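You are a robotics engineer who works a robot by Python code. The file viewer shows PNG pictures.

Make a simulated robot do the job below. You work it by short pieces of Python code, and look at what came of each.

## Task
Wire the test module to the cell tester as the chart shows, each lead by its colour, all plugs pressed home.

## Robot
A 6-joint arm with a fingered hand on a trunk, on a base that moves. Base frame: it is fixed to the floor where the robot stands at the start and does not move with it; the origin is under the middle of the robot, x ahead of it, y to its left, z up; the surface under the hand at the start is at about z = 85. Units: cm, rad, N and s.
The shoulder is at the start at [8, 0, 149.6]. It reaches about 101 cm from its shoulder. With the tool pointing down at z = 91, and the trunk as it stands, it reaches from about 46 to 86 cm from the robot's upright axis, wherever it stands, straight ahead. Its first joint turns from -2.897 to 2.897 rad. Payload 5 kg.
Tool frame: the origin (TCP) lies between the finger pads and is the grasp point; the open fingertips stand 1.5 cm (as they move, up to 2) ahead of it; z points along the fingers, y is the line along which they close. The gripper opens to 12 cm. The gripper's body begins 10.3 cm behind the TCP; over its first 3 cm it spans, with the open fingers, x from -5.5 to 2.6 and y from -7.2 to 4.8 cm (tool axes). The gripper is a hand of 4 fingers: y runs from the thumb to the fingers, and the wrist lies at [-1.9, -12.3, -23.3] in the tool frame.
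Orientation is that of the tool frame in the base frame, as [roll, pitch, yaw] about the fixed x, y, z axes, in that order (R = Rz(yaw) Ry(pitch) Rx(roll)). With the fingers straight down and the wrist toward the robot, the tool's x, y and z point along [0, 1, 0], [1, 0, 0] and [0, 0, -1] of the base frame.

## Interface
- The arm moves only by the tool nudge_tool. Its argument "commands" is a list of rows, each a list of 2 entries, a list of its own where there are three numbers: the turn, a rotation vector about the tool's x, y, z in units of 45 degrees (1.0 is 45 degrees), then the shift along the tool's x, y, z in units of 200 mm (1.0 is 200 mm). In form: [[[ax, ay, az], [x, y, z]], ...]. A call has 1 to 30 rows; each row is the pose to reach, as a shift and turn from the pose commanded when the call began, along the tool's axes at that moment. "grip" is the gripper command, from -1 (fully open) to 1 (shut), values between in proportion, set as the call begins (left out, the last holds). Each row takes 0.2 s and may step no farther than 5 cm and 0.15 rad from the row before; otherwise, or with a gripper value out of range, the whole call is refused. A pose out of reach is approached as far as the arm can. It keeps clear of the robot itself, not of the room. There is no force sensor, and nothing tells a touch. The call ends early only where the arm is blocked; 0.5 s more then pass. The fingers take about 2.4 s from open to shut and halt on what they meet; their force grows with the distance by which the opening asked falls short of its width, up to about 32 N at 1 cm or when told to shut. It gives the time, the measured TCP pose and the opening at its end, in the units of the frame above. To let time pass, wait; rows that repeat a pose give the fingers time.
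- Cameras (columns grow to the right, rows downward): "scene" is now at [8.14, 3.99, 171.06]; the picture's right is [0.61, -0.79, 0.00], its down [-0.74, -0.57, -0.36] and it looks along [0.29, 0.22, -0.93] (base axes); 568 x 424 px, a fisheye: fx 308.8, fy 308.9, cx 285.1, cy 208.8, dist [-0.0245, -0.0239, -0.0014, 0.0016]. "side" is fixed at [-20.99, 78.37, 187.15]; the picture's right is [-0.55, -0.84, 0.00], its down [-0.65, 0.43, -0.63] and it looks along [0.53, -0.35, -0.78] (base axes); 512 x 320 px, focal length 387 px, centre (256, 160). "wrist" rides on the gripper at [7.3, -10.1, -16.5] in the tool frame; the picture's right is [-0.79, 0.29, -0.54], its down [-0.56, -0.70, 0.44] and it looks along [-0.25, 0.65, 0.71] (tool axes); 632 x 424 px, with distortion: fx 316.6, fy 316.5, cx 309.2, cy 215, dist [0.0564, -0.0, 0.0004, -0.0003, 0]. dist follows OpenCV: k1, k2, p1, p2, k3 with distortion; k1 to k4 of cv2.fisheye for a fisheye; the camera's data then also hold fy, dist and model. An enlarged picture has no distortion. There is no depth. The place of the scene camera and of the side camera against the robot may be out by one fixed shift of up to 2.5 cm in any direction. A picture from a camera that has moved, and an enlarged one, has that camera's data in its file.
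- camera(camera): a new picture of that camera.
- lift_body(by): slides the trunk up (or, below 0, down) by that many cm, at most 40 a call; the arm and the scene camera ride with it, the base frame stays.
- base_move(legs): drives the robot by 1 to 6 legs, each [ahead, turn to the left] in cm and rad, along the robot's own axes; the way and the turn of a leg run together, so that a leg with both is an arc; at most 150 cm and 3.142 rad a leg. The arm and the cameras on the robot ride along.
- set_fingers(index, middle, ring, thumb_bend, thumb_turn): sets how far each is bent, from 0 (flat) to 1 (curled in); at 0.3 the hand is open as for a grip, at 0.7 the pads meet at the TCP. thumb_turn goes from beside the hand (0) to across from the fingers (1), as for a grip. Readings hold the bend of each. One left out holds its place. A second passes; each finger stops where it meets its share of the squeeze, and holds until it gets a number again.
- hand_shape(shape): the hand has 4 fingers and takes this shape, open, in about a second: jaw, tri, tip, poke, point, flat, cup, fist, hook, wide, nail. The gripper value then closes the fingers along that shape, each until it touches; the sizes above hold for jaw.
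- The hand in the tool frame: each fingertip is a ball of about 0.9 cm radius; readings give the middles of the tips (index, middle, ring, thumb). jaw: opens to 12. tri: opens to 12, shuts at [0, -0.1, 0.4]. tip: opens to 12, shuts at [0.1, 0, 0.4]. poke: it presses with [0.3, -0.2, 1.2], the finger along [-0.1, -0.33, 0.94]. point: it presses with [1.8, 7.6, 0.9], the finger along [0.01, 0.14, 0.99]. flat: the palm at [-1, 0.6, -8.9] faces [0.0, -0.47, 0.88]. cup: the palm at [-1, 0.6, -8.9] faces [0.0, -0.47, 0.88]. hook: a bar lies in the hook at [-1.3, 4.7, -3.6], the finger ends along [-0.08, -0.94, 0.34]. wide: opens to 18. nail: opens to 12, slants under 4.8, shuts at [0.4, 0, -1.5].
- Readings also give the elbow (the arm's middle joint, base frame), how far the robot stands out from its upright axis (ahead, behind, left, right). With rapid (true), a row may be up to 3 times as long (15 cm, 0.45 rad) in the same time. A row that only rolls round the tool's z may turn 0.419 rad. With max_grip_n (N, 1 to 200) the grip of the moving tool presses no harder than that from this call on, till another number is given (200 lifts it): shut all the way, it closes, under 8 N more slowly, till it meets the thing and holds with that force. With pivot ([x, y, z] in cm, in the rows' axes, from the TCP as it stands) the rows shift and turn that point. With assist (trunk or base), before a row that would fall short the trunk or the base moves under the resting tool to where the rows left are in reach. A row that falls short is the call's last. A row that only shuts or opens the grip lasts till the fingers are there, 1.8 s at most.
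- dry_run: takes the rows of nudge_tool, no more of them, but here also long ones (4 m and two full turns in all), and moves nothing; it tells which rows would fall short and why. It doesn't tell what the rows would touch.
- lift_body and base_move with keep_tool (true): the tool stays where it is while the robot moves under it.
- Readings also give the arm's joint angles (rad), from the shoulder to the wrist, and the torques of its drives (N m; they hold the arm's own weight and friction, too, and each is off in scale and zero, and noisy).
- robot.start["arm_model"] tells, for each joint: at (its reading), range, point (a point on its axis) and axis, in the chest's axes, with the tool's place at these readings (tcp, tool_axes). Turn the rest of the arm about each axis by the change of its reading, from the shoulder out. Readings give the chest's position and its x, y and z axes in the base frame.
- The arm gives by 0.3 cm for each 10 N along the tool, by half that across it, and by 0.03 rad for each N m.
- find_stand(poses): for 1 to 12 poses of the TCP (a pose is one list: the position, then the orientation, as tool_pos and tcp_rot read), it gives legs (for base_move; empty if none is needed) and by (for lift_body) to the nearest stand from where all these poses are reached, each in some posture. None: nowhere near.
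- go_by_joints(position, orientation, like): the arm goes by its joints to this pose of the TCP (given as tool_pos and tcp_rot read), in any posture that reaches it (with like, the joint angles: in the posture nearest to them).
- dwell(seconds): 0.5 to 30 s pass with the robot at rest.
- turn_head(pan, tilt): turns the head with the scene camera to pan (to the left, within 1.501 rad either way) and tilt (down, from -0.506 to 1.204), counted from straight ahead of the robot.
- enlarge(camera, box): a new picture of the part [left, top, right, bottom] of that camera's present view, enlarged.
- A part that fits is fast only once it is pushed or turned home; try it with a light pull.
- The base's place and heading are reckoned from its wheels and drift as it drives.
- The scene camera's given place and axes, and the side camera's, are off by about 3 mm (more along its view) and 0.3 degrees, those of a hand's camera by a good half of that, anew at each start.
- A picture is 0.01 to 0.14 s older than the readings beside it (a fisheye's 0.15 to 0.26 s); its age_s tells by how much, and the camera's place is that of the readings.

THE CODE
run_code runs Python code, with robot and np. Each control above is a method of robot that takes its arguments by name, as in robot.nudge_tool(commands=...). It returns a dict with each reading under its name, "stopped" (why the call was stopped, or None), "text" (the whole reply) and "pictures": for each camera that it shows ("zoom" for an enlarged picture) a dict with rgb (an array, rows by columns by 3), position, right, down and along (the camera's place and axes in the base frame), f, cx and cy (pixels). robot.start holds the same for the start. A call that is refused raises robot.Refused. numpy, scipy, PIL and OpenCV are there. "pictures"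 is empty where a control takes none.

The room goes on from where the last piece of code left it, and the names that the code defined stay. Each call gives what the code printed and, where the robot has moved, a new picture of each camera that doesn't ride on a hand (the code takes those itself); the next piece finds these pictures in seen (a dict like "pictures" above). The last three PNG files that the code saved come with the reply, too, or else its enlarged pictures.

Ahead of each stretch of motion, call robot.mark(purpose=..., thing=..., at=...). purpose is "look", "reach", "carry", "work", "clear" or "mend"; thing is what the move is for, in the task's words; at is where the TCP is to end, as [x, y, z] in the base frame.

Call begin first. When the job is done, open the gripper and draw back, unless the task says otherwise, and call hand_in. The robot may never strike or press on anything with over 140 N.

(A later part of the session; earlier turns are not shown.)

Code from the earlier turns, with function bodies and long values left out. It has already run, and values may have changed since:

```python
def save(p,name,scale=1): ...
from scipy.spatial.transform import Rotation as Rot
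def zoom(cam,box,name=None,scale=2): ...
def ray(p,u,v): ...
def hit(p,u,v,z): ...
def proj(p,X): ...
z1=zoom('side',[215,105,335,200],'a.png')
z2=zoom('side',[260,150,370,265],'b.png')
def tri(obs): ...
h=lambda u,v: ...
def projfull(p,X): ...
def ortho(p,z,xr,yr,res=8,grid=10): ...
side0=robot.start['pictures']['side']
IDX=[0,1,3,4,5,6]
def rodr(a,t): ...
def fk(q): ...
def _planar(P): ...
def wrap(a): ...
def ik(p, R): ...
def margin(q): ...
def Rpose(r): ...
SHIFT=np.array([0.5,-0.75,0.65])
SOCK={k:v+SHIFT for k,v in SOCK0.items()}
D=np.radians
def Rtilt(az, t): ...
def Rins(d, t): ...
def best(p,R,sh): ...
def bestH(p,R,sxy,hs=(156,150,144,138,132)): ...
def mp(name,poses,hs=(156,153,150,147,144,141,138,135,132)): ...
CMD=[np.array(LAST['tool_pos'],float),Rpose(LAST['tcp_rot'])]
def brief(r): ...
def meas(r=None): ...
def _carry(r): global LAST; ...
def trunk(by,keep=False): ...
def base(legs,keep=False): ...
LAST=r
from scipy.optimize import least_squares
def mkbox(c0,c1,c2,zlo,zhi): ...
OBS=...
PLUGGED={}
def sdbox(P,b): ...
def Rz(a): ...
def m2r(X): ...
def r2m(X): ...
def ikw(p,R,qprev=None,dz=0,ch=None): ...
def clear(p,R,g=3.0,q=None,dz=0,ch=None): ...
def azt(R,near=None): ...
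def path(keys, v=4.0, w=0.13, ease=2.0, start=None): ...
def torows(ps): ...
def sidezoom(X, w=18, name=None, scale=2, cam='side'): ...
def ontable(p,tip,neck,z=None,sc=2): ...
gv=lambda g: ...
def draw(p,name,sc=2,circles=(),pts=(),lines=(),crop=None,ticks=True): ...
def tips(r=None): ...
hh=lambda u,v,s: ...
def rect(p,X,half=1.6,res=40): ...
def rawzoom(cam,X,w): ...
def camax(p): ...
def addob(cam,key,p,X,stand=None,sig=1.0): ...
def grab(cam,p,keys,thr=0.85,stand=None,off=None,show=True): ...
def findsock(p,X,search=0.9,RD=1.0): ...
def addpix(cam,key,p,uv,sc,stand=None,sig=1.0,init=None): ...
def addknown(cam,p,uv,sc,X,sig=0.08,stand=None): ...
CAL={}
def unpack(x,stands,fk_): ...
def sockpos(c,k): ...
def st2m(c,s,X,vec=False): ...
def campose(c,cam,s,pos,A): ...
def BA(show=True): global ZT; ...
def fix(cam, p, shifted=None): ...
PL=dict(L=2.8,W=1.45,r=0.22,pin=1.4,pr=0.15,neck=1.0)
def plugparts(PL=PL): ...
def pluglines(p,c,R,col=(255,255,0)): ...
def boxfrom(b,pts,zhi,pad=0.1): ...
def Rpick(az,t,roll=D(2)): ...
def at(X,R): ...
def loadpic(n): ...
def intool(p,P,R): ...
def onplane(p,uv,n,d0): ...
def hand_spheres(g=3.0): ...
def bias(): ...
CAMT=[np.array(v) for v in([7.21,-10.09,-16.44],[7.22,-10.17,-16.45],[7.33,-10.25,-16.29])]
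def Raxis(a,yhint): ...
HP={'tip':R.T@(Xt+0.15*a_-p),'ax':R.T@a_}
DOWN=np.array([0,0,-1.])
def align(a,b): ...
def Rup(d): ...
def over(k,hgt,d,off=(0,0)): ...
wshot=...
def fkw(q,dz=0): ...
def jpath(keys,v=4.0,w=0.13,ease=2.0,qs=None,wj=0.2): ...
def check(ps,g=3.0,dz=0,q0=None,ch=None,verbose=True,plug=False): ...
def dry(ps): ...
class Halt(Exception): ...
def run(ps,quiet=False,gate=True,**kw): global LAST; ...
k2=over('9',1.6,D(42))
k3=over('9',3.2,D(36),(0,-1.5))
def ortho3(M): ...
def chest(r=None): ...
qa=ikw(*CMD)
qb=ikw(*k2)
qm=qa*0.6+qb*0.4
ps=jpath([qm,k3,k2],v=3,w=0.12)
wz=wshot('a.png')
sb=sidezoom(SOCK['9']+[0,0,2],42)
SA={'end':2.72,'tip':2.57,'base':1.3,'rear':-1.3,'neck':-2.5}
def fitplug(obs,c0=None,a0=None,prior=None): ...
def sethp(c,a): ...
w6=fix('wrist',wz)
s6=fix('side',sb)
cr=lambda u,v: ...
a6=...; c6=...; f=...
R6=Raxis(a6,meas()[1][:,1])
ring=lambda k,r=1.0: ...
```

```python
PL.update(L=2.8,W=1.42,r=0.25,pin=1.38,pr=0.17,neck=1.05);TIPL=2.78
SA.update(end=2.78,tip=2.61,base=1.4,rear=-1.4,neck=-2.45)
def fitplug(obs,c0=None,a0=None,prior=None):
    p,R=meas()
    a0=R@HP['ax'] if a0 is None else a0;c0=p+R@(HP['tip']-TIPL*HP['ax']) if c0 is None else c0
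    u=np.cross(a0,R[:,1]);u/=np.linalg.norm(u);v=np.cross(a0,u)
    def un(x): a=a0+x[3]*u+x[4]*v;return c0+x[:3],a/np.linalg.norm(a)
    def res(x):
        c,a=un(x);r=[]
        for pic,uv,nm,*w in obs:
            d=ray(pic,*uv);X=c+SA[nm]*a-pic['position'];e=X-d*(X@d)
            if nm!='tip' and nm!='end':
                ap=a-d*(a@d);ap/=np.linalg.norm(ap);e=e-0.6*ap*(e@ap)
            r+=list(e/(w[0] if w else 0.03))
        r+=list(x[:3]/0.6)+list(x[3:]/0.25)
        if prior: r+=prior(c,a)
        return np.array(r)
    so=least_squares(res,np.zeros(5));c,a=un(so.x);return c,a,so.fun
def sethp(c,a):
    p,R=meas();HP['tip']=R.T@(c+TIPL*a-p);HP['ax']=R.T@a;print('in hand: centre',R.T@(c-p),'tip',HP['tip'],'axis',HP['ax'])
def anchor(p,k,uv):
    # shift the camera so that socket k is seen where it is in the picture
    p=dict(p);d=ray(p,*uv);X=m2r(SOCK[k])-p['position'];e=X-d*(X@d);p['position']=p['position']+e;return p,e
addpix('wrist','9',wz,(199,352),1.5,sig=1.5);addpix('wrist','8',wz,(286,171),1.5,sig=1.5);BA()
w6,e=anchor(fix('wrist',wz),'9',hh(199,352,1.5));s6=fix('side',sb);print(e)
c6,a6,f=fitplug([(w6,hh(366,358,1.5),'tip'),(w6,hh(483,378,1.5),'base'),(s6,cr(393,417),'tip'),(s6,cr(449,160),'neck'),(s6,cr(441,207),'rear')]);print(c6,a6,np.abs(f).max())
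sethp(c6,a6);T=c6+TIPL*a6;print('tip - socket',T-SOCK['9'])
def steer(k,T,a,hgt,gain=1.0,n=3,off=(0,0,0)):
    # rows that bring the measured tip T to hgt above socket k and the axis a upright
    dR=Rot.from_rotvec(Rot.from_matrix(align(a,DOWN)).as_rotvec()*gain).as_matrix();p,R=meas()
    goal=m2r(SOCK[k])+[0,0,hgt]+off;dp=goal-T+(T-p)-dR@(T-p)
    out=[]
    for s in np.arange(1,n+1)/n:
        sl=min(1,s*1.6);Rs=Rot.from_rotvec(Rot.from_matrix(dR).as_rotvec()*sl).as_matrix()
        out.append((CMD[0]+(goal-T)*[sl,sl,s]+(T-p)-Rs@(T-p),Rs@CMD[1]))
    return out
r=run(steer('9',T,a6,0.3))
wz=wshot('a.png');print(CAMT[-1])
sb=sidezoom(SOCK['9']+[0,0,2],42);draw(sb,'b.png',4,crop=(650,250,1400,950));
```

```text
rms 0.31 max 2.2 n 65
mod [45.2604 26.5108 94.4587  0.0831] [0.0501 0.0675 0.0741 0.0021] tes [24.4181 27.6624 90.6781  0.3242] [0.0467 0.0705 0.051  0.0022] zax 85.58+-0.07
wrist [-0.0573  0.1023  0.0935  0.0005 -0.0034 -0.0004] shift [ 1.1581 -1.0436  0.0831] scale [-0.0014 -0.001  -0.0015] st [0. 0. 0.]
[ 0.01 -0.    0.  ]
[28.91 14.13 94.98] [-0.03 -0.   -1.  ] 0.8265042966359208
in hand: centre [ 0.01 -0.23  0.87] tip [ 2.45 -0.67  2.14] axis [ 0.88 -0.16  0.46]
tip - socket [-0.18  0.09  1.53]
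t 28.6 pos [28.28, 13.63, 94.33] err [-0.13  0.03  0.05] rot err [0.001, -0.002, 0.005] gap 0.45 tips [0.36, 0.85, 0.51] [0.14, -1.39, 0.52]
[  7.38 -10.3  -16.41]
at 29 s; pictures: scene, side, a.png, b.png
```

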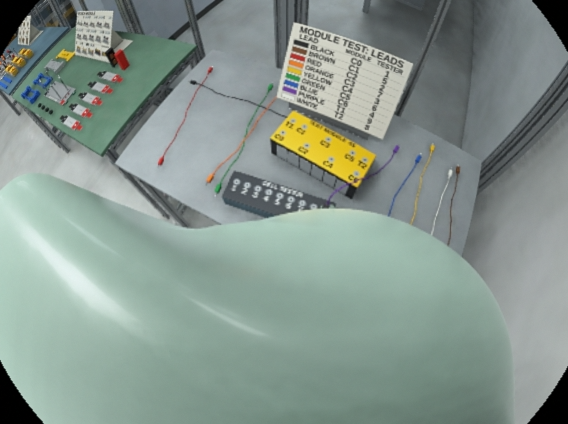

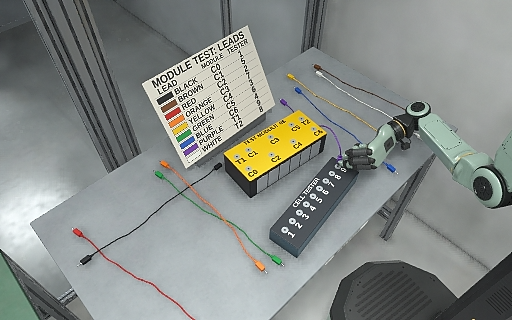

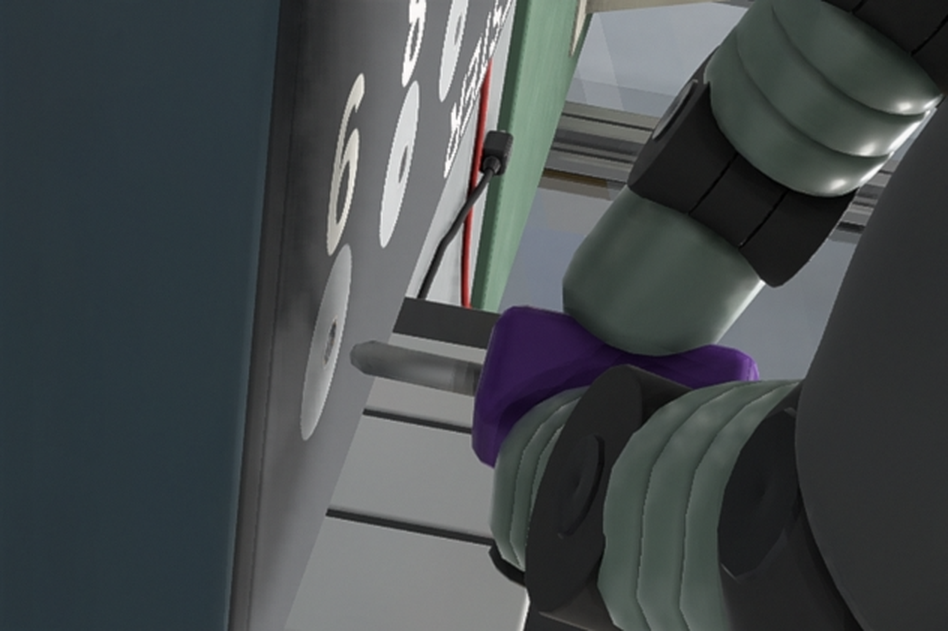

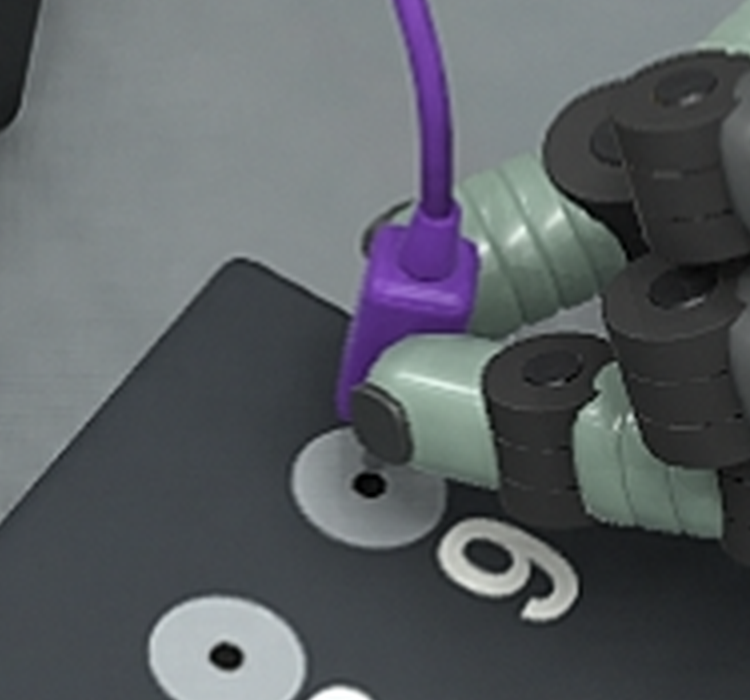

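```python
w6,e=anchor(fix('wrist',wz),'9',hh(326,342,1.5));s6=fix('side',sb);print(e)
c6,a6,f=fitplug([(w6,hh(366,358,1.5),'tip'),(w6,hh(483,378,1.5),'base'),(s6,cr(373,463),'tip',.05),(s6,cr(437,211),'neck'),(s6,cr(425,262),'rear')]);print(c6,a6,np.abs(f).max())
sethp(c6,a6);T=c6+TIPL*a6;print('tip - socket',T-SOCK['9'])
robot.mark(purpose='work',thing='purple plug into tester socket 9',at=(meas()[0]-[0,0,1.7]).tolist())
ps=steer('9',T,a6,0.2,gain=0,n=2);p0=ps[-1][0]
ps+=[(p0-[0,0,z],CMD[1]) for z in (0.1,0.3,0.6,0.9)]
tq=np.array(LAST['joint torques'])
r=run(ps);print(np.array(r['joint torques'])-tq)
wz=wshot('a.png');print(CAMT[-1])
sb=sidezoom(SOCK['9']+[0,0,2],42);draw(sb,'b.png',4,crop=(650,250,1400,950));
```

```text
[-0.08  0.03  0.04]
[29.07 13.98 93.72] [-0.01  0.   -1.  ] 0.5738692745893559
in hand: centre [ 0.11 -0.37  0.99] tip [ 2.54 -0.8   2.26] axis [ 0.88 -0.15  0.46]
tip - socket [ 0.06 -0.04  0.27]
t 30.1 pos [28.28, 13.6, 93.54] err [-0.07 -0.04  0.22] rot err [0.001, -0.006, 0.006] gap 0.47 tips [0.36, 0.85, 0.51] [-0.09, -1.46, 0.33]
[ 0.38 -0.94  0.37 -0.14 -0.63  0.08  0.17]
[  7.42 -10.09 -16.55]
at 30 s; pictures: scene, side, a.png, b.png
```

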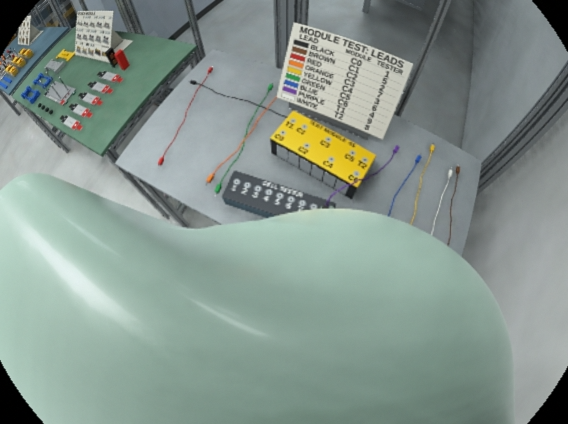

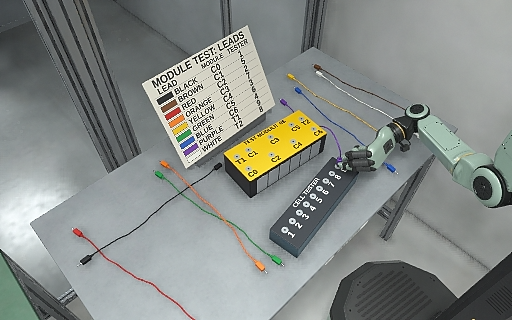

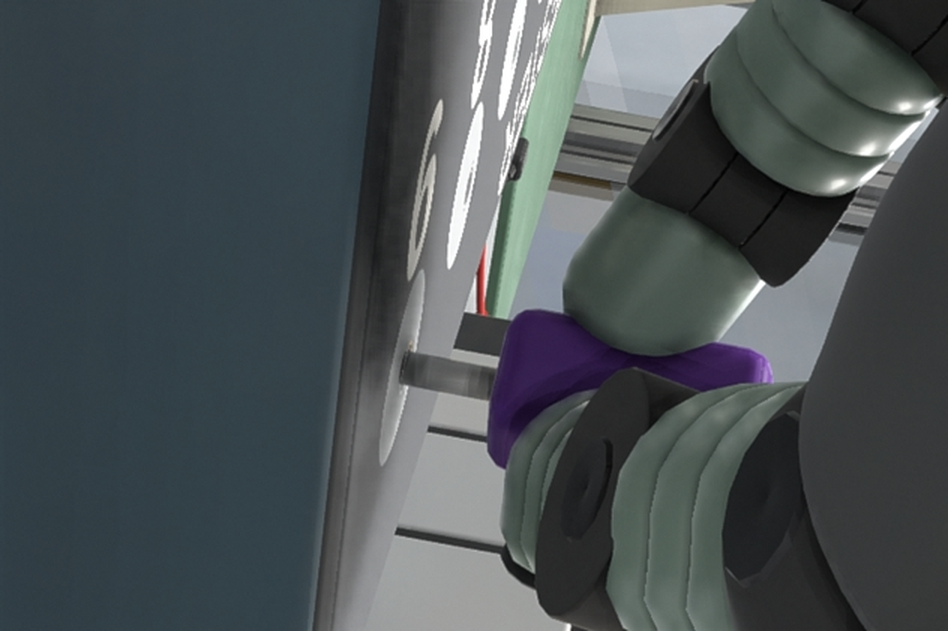

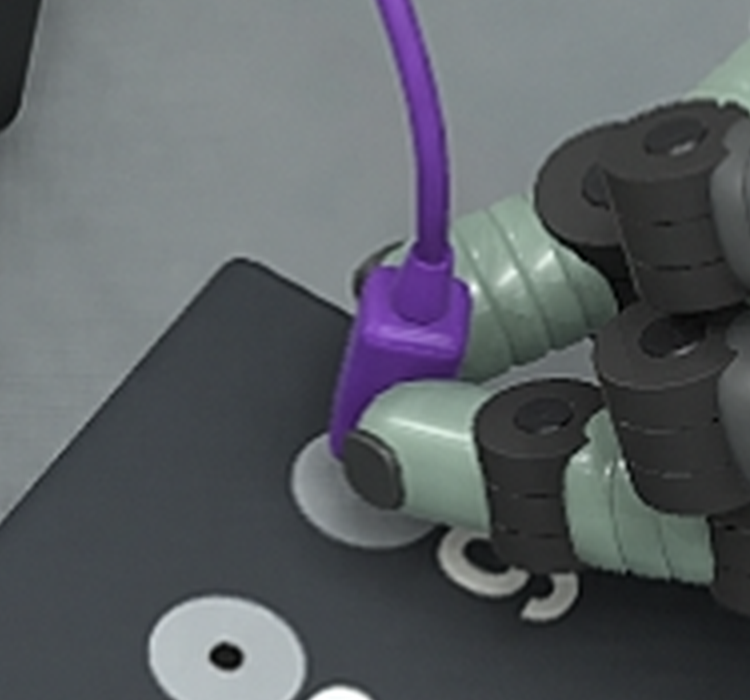

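```python
p0=CMD[0].copy()
r=run([(p0,CMD[1])]*2+[(p0-[0,0,z],CMD[1]) for z in (0.3,0.6,0.9,1.1)],grip=1,max_grip_n=20);print(np.array(r['joint torques'])-tq,r['bend'])
wz=wshot('a.png');print(CAMT[-1])
sb=sidezoom(SOCK['9']+[0,0,2],42);draw(sb,'b.png',4,crop=(650,250,1400,950));
```

```text
t 31.6 pos [28.29, 13.63, 92.59] err [-0.06 -0.01  0.37] rot err [0.003, -0.01, 0.002] gap 0.36 tips [0.36, 0.85, 0.51] [-0.26, -1.44, 0.33]
[-0.67 -2.35  0.26 -3.39 -2.42  0.71  0.19] [0.69, 1.0, 1.0, 0.66, 1.0]
[  7.33 -10.26 -16.53]
at 32 s; pictures: scene, side, a.png, b.png
```

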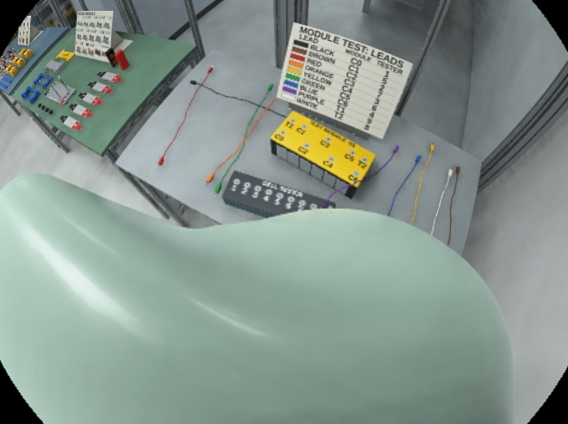

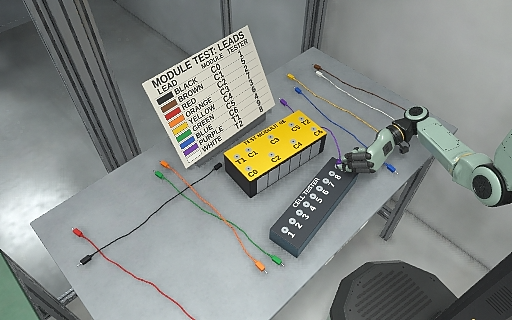

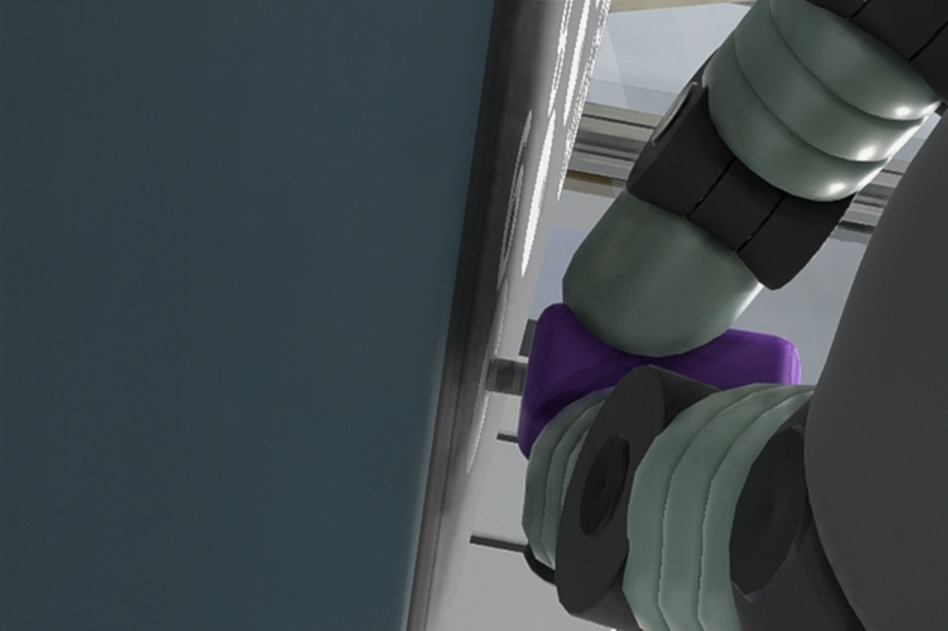

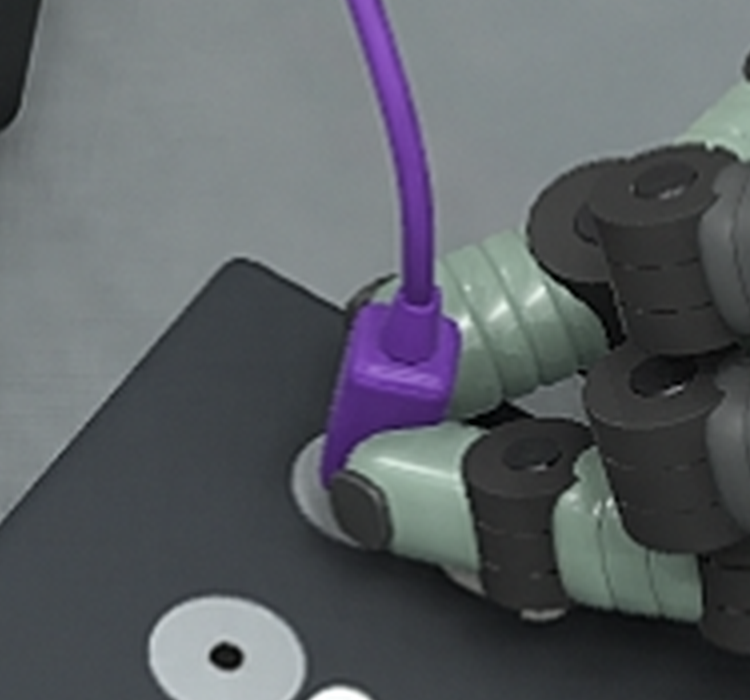

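```python
p0=CMD[0].copy()
r=run([(p0,CMD[1])]+[(p0-[0,0,z],CMD[1]) for z in (0.25,0.5,0.7)],grip=1,max_grip_n=40);print(np.array(r['joint torques'])-tq,r['bend'])
wz=wshot('a.png');print(CAMT[-1])
sb=sidezoom(SOCK['9']+[0,0,2],42);draw(sb,'b.png',4,crop=(650,250,1400,950));
```

```text
t 32.9 pos [28.41, 13.5, 92.15] err [ 0.06 -0.14  0.63] rot err [0.005, -0.007, 0.002] gap 0.26 tips [0.36, 0.85, 0.51] [-0.3, -1.37, 0.13]
[-1.03 -3.58  0.25 -4.59 -3.46  0.82  0.33] [0.69, 1.0, 1.0, 0.66, 1.0]
[  7.46 -10.15 -16.49]
at 33 s; pictures: scene, side, a.png, b.png
```

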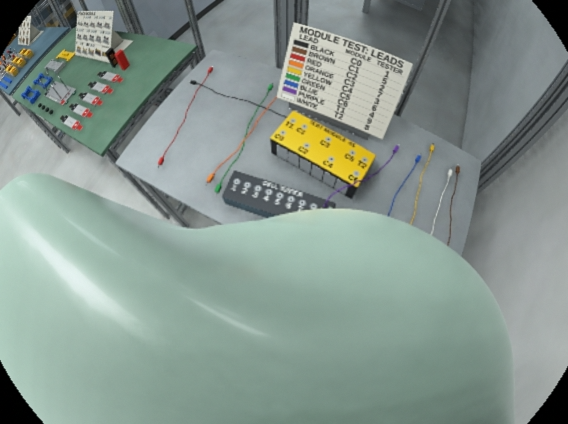

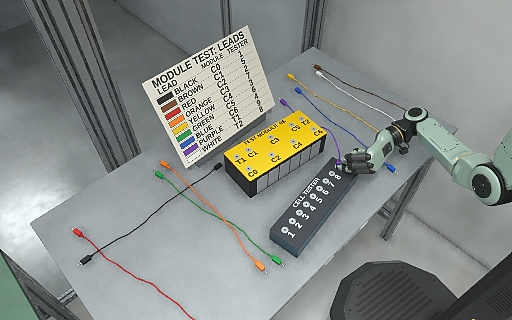

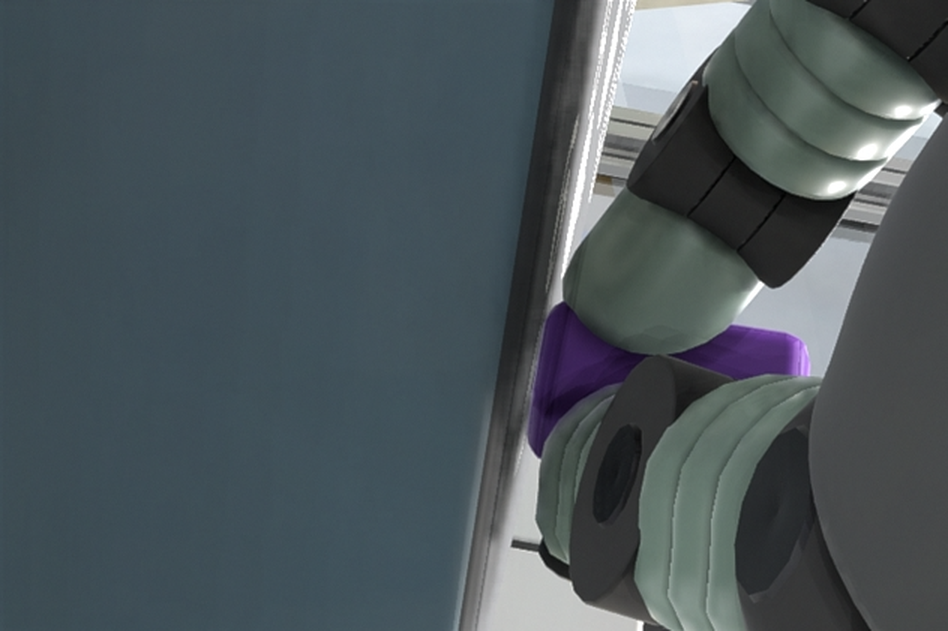

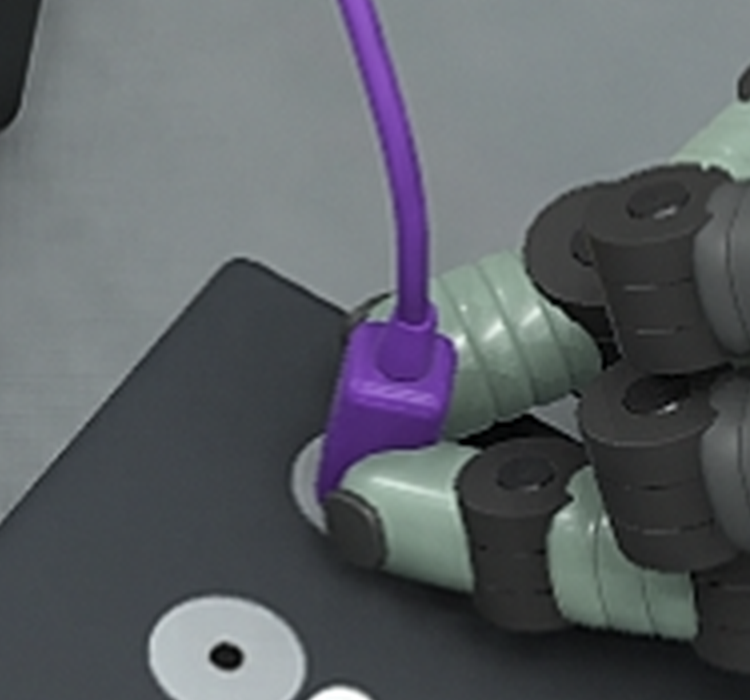

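```python
def force(r=None,ref=None):
    # rough vertical force on the tool from the torque change
    r=r or LAST;q=np.array(r['joint angles']);p,R,pts,axs=fk(q);J=np.array([np.cross(axs[i],(p-pts[i])/100) for i in range(6)])
    dt=(np.array(r['joint torques'])-ref)[IDX];w=np.array([.5,.5,1,2,2,2.]);return -np.linalg.lstsq(J*w[:,None],dt*w,rcond=None)[0]
print(force(ref=tq))
za=zoom('wrist',[232,250,337,320],'a.png',1.5)
p0=CMD[0].copy()
r=run([(p0+[0,0,z],CMD[1]) for z in (0.5,0.9,1.2)]);print(force(ref=tq),r['bend'])
zb=zoom('wrist',[232,250,337,320],'b.png',1.5)
```

```text
[-0.45 -2.08 15.36]
t 33.7 pos [28.41, 13.65, 92.39] err [ 0.06  0.01 -0.33] rot err [-0.006, 0.007, -0.001] gap 0.2 tips [0.29, 0.73, 0.58] [-0.08, -1.44, 0.28]
[  2.98  -5.67 -10.97] [0.7, 1.0, 1.0, 0.66, 1.0]
at 34 s; pictures: scene, side, a.png, b.png
```

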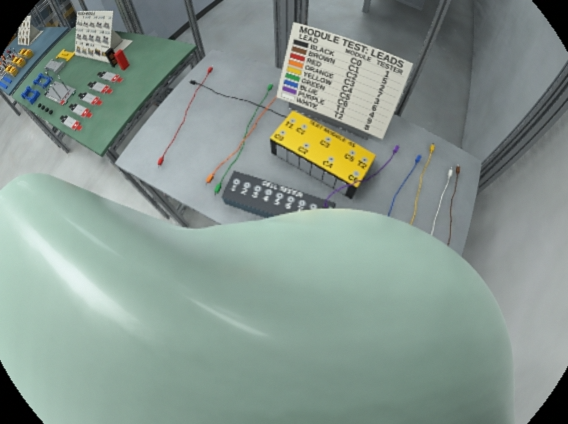

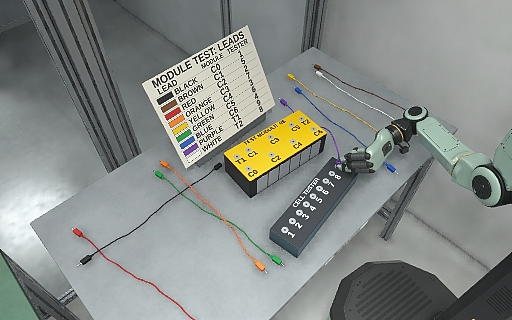

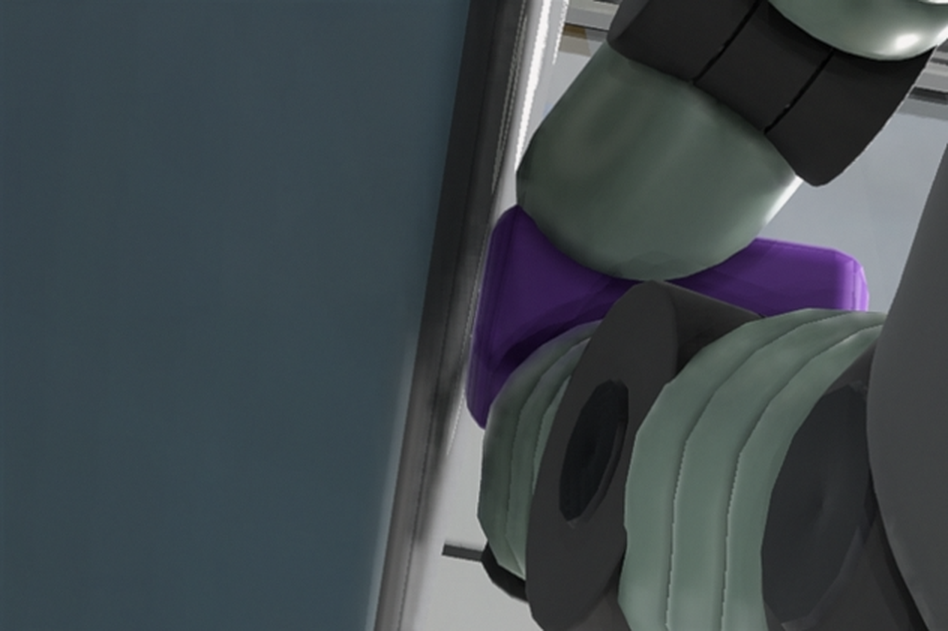

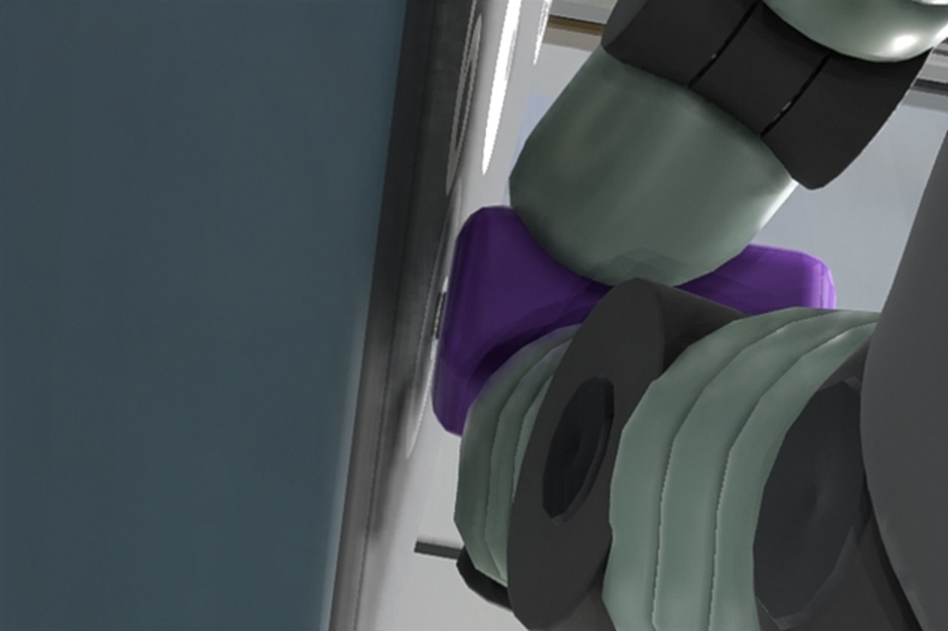

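```python
r=run([(CMD[0]-[0,0,0.5],CMD[1])]);print(force(ref=tq))
za=zoom('wrist',[232,250,337,320],'a.png',1.5)
r=run([(CMD[0]-[0,0,z],CMD[1]) for z in (0.4,0.75)]);print(force(ref=tq))
zb=zoom('wrist',[232,250,337,320],'b.png',1.5)
```

```text
t 34.2 pos [28.4, 13.73, 92.31] err [0.05 0.09 0.09] rot err [-0.002, 0.001, 0.001] gap 0.2 tips [0.29, 0.73, 0.58] [-0.28, -1.25, 0.33]
[ 2.15 -1.28 -1.44]
t 34.8 pos [28.34, 13.58, 91.99] err [-0.01 -0.06  0.52] rot err [0.005, -0.004, 0.004] gap 0.2 tips [0.3, 0.79, 0.49] [-0.33, -1.32, 0.2]
[-1.02 -2.87 16.05]
at 35 s; pictures: scene, side, a.png, b.png
```

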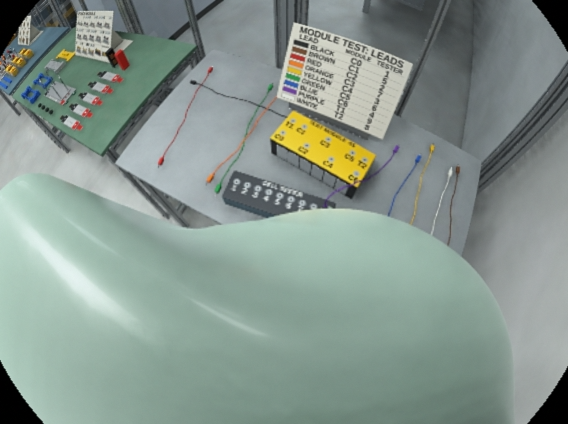

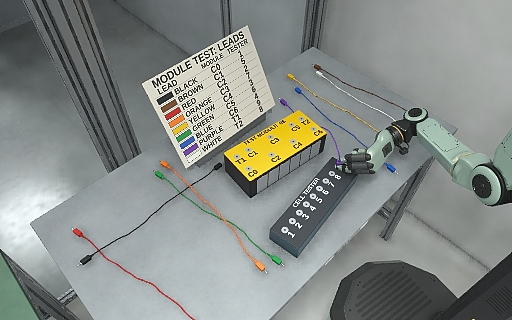

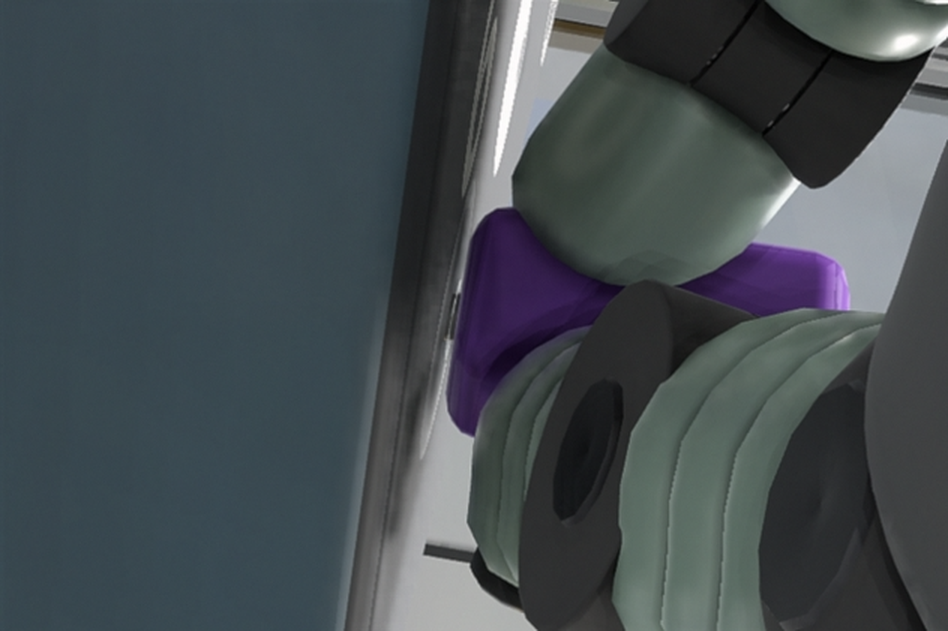

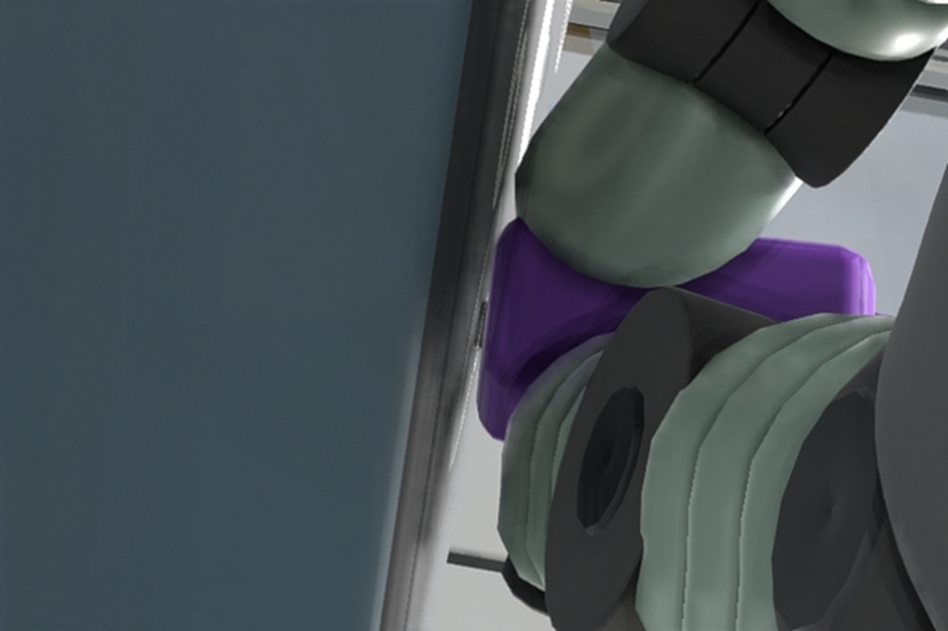

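```python
robot.mark(purpose='mend',thing='purple plug in socket 9, seat it flush',at=(meas()[0]+[0,0,0.8]).tolist())
p0=CMD[0].copy();R0=CMD[1].copy();fw=R0[:,2].copy();fw[2]=0;fw/=np.linalg.norm(fw)
r=run([(p0+[0,0,0.55],R0)])
r=run([(p0+[0,0,0.55],R0),(p0+[0,0,0.55],R0),(p0+[0,0,1.0]+0.2*fw,R0),(p0+[0,0,1.5]+0.35*fw,R0)],grip=gv(2.2))
za=zoom('wrist',[232,250,337,320],'a.png',1.2)
tq2=np.array(LAST['joint torques'])
r=run([(CMD[0],R0)],grip=1,max_grip_n=30);print(r['bend'],force(ref=tq2))
r=run([(CMD[0]-[0,0,z],R0) for z in (0.4,0.75,1.0)]);print(force(ref=tq2))
zb=zoom('wrist',[232,250,337,320],'b.png',1.2)
```

```text
t 35.3 pos [28.27, 13.68, 92.09] err [-0.08  0.04  0.07] rot err [-0.001, 0.003, 0.001] gap 0.2 tips [0.3, 0.79, 0.49] [-0.33, -1.32, 0.2]
t 37.4 pos [28.61, 13.91, 92.94] err [ 0.02  0.01 -0.03] rot err [0.001, 0.001, -0.002] gap 2.57 tips [0.09, 1.91, 0.54] [0.1, -2.13, 0.36]
t 38.7 pos [28.62, 13.96, 92.92] err [ 0.03  0.06 -0.05] rot err [0.001, 0.001, -0.002] gap 1.18 tips [0.18, 0.97, 0.4] [-0.04, -1.66, 0.23]
[0.69, 0.95, 0.97, 0.65, 1.0] [ 0.68 -1.   -0.  ]
t 39.8 pos [28.54, 13.86, 92.67] err [-0.05 -0.04  0.7 ] rot err [0.009, -0.005, 0.002] gap 0.8 tips [0.16, 1.2, 0.56] [-0.37, -1.33, 0.24]
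[-0.77  2.18 15.71]
at 40 s; pictures: scene, side, a.png, b.png
```

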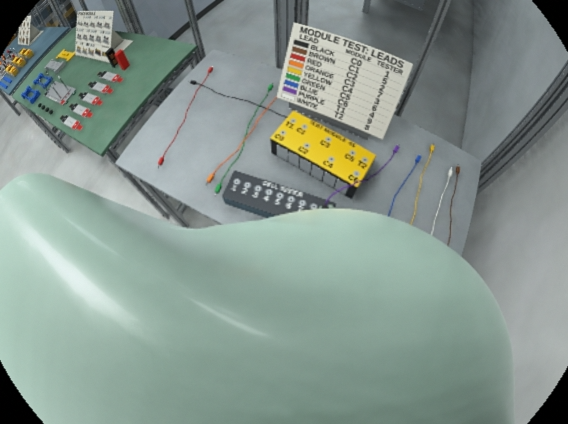

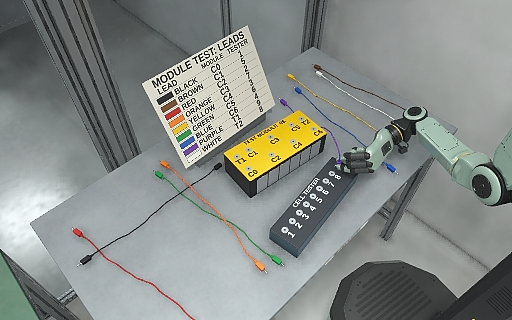

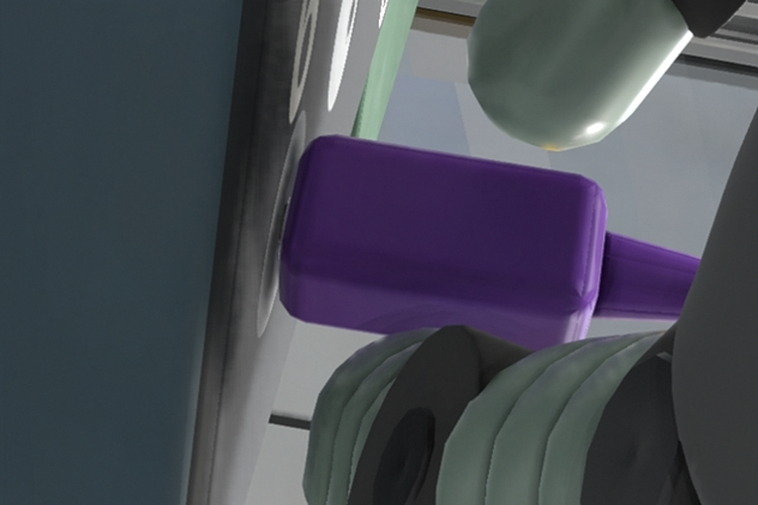

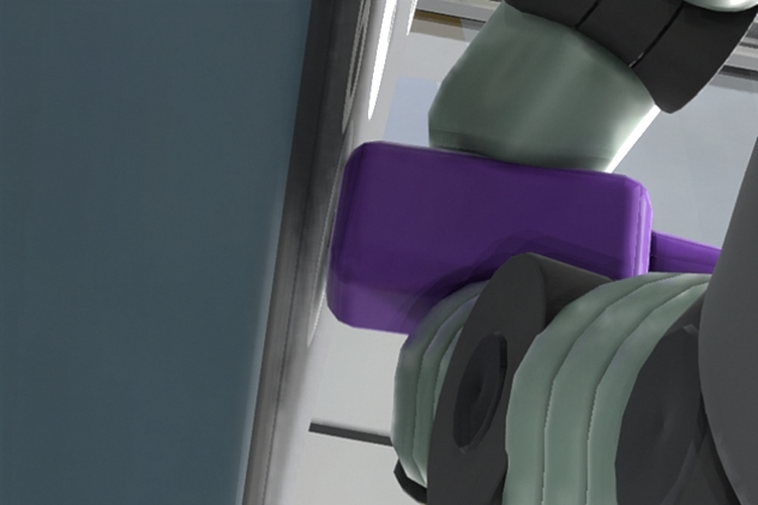

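```python
robot.mark(purpose='clear',thing='purple plug in socket 9',at=(CMD[0]-4*fw+[0,0,4]).tolist())
p0=CMD[0].copy()
r=run([(p0+[0,0,0.6],R0)],quiet=True)
r=run([(p0+[0,0,0.65],R0),(p0+[0,0,0.7],R0),(p0+[0,0,1.2]-0.8*fw,R0),(p0+[0,0,2.2]-2.2*fw,R0),(p0+[0,0,3.4]-3.6*fw,R0)],grip=gv(3.0))
PLUGGED['9']='purple'
za=sidezoom(SOCK['9']+[0,0,1],55,'a.png',1.2,cam='wrist')
sb=sidezoom((48,8,92),85,'b.png')
sn=sidezoom((50,12,92),70,'c.png',1.6,cam='scene')
```

```text
t 42.9 pos [26.06, 11.12, 95.52] err [-0.08 -0.14  0.15] rot err [-0.001, -0.001, -0.0] gap 3.04 tips [0.15, 2.4, 0.43] [-0.04, -2.53, 0.43]
at 43 s; pictures: scene, side, a.png, b.png, c.png
```

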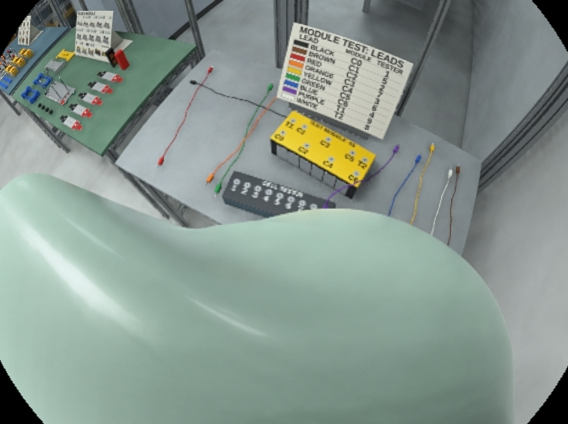

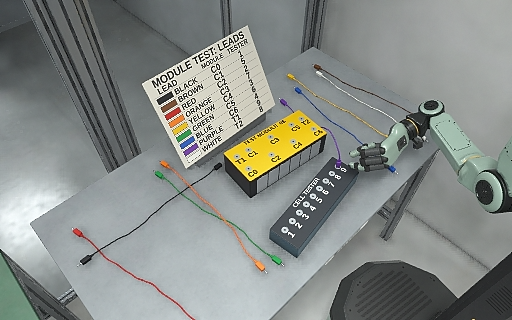

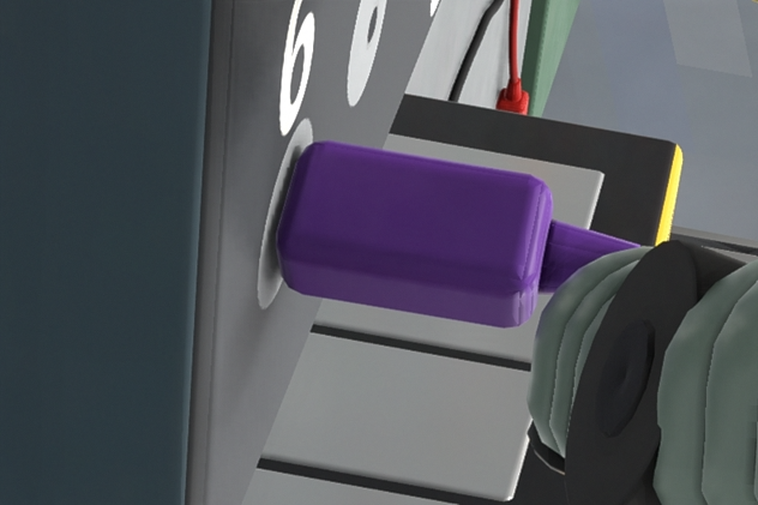

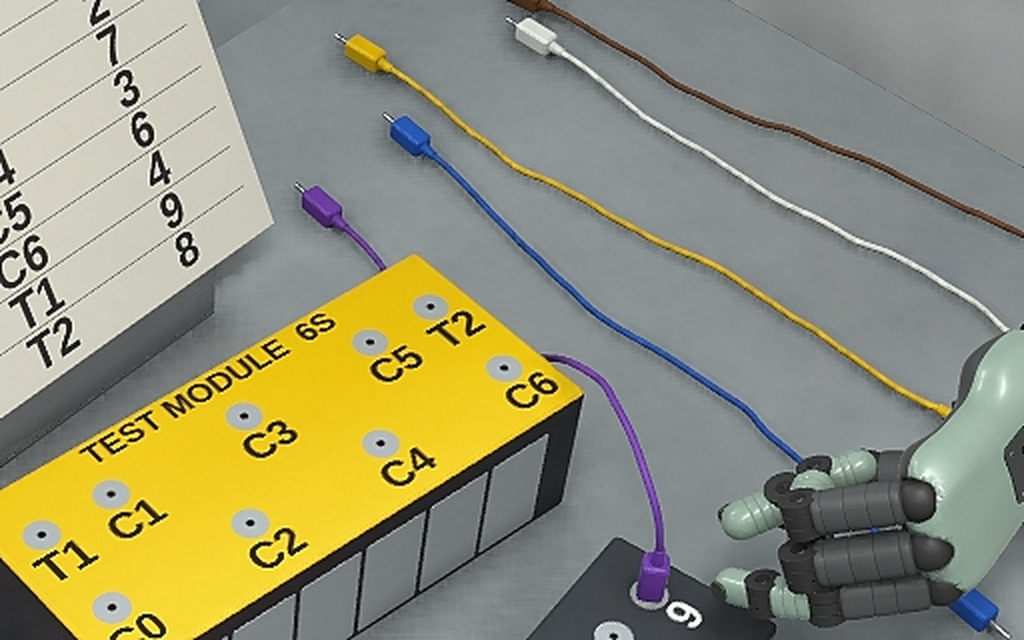

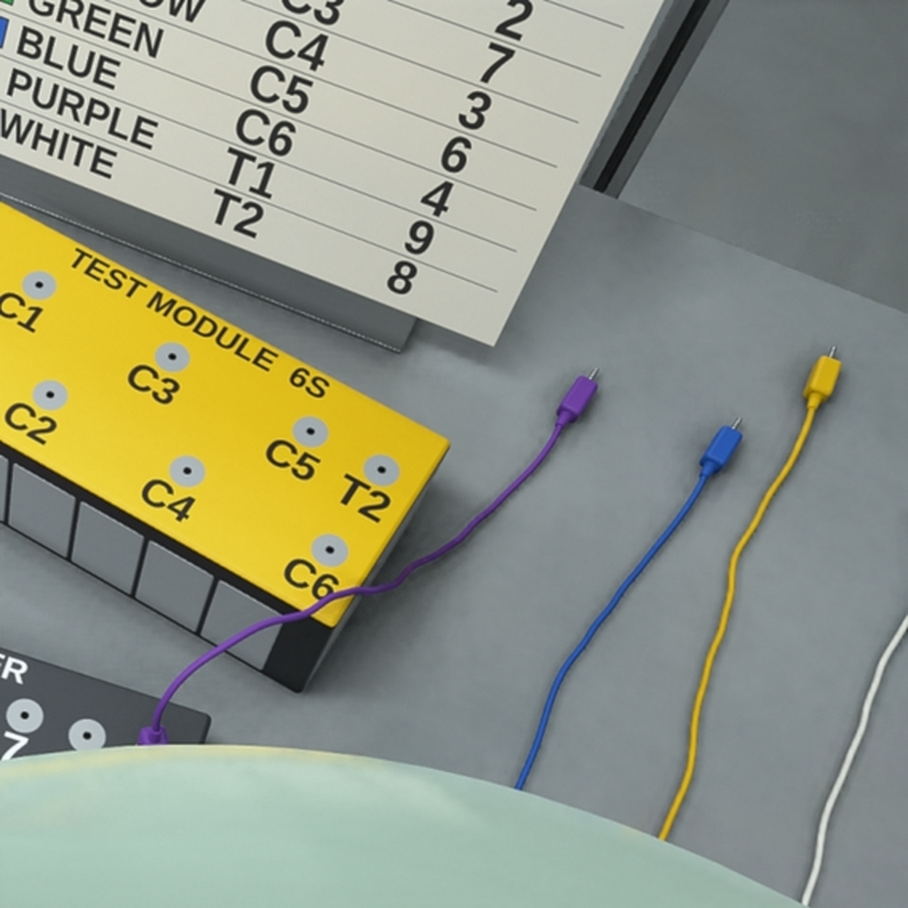

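```python
ZAX=CAL['zax'];ZT=ZAX-0.71;ZTIP=86.2
OBS['table']=mkbox((2,92),(21.3,-38.2),(89.5,-26),ZT-4,ZT)
OBS['module']=boxfrom(CAL['mod'],m_:=[hit(fix('side',z1,False),*h(*uv),94.35) for uv in [(166,324),(673,33),(862,189),(345,512)]],CAL['mod'][2])
OBS['tester']=boxfrom(CAL['tes'],[hit(fix('side',z2,False),*h(*uv),90.55) for uv in [(260,443),(609,39),(756,120),(417,552)]],CAL['tes'][2])
def ontable(p,tip,neck,z=None,sc=2):
    z=ZAX if z is None else z
    a=hit(p,*hh(*tip,sc),z);b=hit(p,*hh(*neck,sc),z);L=np.linalg.norm(a-b);d=(a-b)/L
    c=(a+b)/2-d*0.17
    print('centre',c,'az %.1f'%np.degrees(np.arctan2(d[1],d[0])),'len %.2f'%L);return c,np.arctan2(d[1],d[0])
c,az=ontable(fix('side',sb),(295,184),(346,227));c2,az2=ontable(fix('scene',sn),(597,369),(561,428),sc=1.6)
print('chart BR',tri([(fix('side',sb),*h(273,223)),(fix('scene',sn),*hh(495,346,1.6))]),OBS['chart'][0]+OBS['chart'][1]@(OBS['chart'][2]*[1,-1,0]))
def seen_from(cam,X,p,R,q=None,g=1.0,dz=0):
    S,lab=hand_spheres(g);P=S[:,:3]@R.T+p;rad=S[:,3].copy()
    if q is not None:
        c,C=chest();pts=fk(q)[2]@C.T+c+[0,0,dz];Sh,E,W=pts[1],pts[2],pts[4]
        A=np.array([E*(1-s)+W*s for s in np.linspace(0,1,10)]+[E*(1-s)+Sh*s for s in np.linspace(0,1,10)]);P=np.vstack([P,A]);rad=np.r_[rad,[6]*10,[7]*10]
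    d=cam-X;d/=np.linalg.norm(d);v=P-X;t=np.maximum(v@d,0);return float((np.linalg.norm(v-t[:,None]*d,axis=1)-rad).min())
def camposes(dz=0):
    return m2r(side0['position']+SHIFT),robot.camera(camera='scene')['pictures']['scene']['position']+SHIFT+[0,0,dz]
def survey(k,ds,t=40,dz=0,hgt=1.2):
    cs,cn=camposes(dz);old=dict(HP);t=D(t);ax=np.array([np.cos(t),0,np.sin(t)])
    HP['ax']=ax;HP['tip']=np.array([0.25,-0.25,0.5])+0.43*np.array([-ax[2],0,ax[0]])+(TIPL+.45)*ax
    for d in ds:
        p,R=over(k,hgt,D(d));c_,C=chest();s=ik(C.T@(p-c_-[0,0,dz]),C.T@R)
        if not s: print(d,'unreachable');continue
        q=[x for x in s if x[5]<0][0];T=p+R@HP['tip'];p2,_=over(k,-1.4,D(d));q2=ikw(p2,R,q,dz)
        print(d,'q',q,'m %.2f elbow %.1f'%(margin(q),fk(q)[2][2][0]),'side tip/neck %.1f %.1f'%tuple(seen_from(cs,X,p,R,q,dz=dz) for X in(T,T+[0,0,5])),'scene %.1f %.1f'%tuple(seen_from(cn,X,p,R,q,dz=dz) for X in(T,T+[0,0,5])),{a:(round(float(v[0]),1),v[1]) for a,v in clear(p2,R,1.0,q2,dz).items() if v[0]<3 and not v[1].endswith(('x0','b0'))})
    HP.update(old)
for t in (20,30,40,45):
    p,R=at([c[0]-.45,c[1],ZTIP],Rpick(az,D(t),D(1)));q=ikw(p,R,np.array([0,.5,0,1,0,-1,1.5]),dz=-9);print(t,q,{k:(round(float(v[0]),1),v[1]) for k,v in clear(p,R,2.8,q,-9).items() if v[0]<6})
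survey('T1',[-90,-75,-60,-45,-30,0,30],dz=-9)
```

```text
[ -7.02 -15.9   -0.21] [ 6.95 15.94 -0.01]
[ -6.31 -16.91  -0.23] [ 3.53 17.   -0.03]
centre [67.    7.5  85.58] az 4.3 len 5.06
centre [66.92  7.52 85.58] az 4.7 len 5.16
chart BR (array([64.41, 13.29, 89.11]), array([0.01, 0.01])) [64.35 13.3  89.31]
20 [-0.31  0.83  0.    0.45 -0.78 -1.23  2.18] {'module': (3.4, 'wrist0'), 'chart': (0.4, 'thumb1'), 'table': (0.4, 'index0')}
30 [-0.32  0.66  0.    0.72 -0.84 -1.2   2.25] {'module': (0.9, 'wrist0'), 'chart': (0.6, 'thumb1'), 'table': (0.4, 'index0')}
40 [-0.33  0.56  0.    0.81 -0.95 -1.1   2.4 ] {'module': (-1.5, 'wrist0'), 'chart': (0.7, 'thumb1'), 'table': (0.4, 'index0')}
45 [-0.34  0.52  0.    0.83 -1.02 -1.05  2.51] {'module': (-2.9, 'wrist0'), 'chart': (0.9, 'thumb1'), 'table': (0.4, 'thumb0')}
-90 unreachable
-75 q [-0.98  0.76  0.    0.83 -1.03 -1.53  0.42] m 0.48 elbow 25.3 side tip/neck -3.1 -0.6 scene 0.9 1.0 {}
-60 q [-0.97  0.57  0.    1.17 -0.97 -1.39  0.15] m 0.62 elbow 22.2 side tip/neck -3.7 -1.6 scene 0.7 1.0 {}
-45 q [-0.94  0.43  0.    1.41 -0.84 -1.22 -0.11] m 0.78 elbow 20.0 side tip/neck -2.0 -2.1 scene 0.5 1.0 {}
-30 q [-0.88  0.32  0.    1.59 -0.62 -1.06 -0.41] m 0.94 elbow 18.3 side tip/neck -2.0 -2.2 scene 0.3 1.0 {}
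0 q [-0.67  0.21  0.    1.75  0.11 -0.92 -1.22] m 0.82 elbow 17.4 side tip/neck -0.4 -1.1 scene -3.6 -1.5 {}
30 q [-0.45  0.28  0.    1.63  0.76 -1.2  -1.96] m 0.80 elbow 21.6 side tip/neck -0.6 -0.7 scene -1.8 -1.6 {}
at 43 s; pictures: none, as the robot has not moved
```

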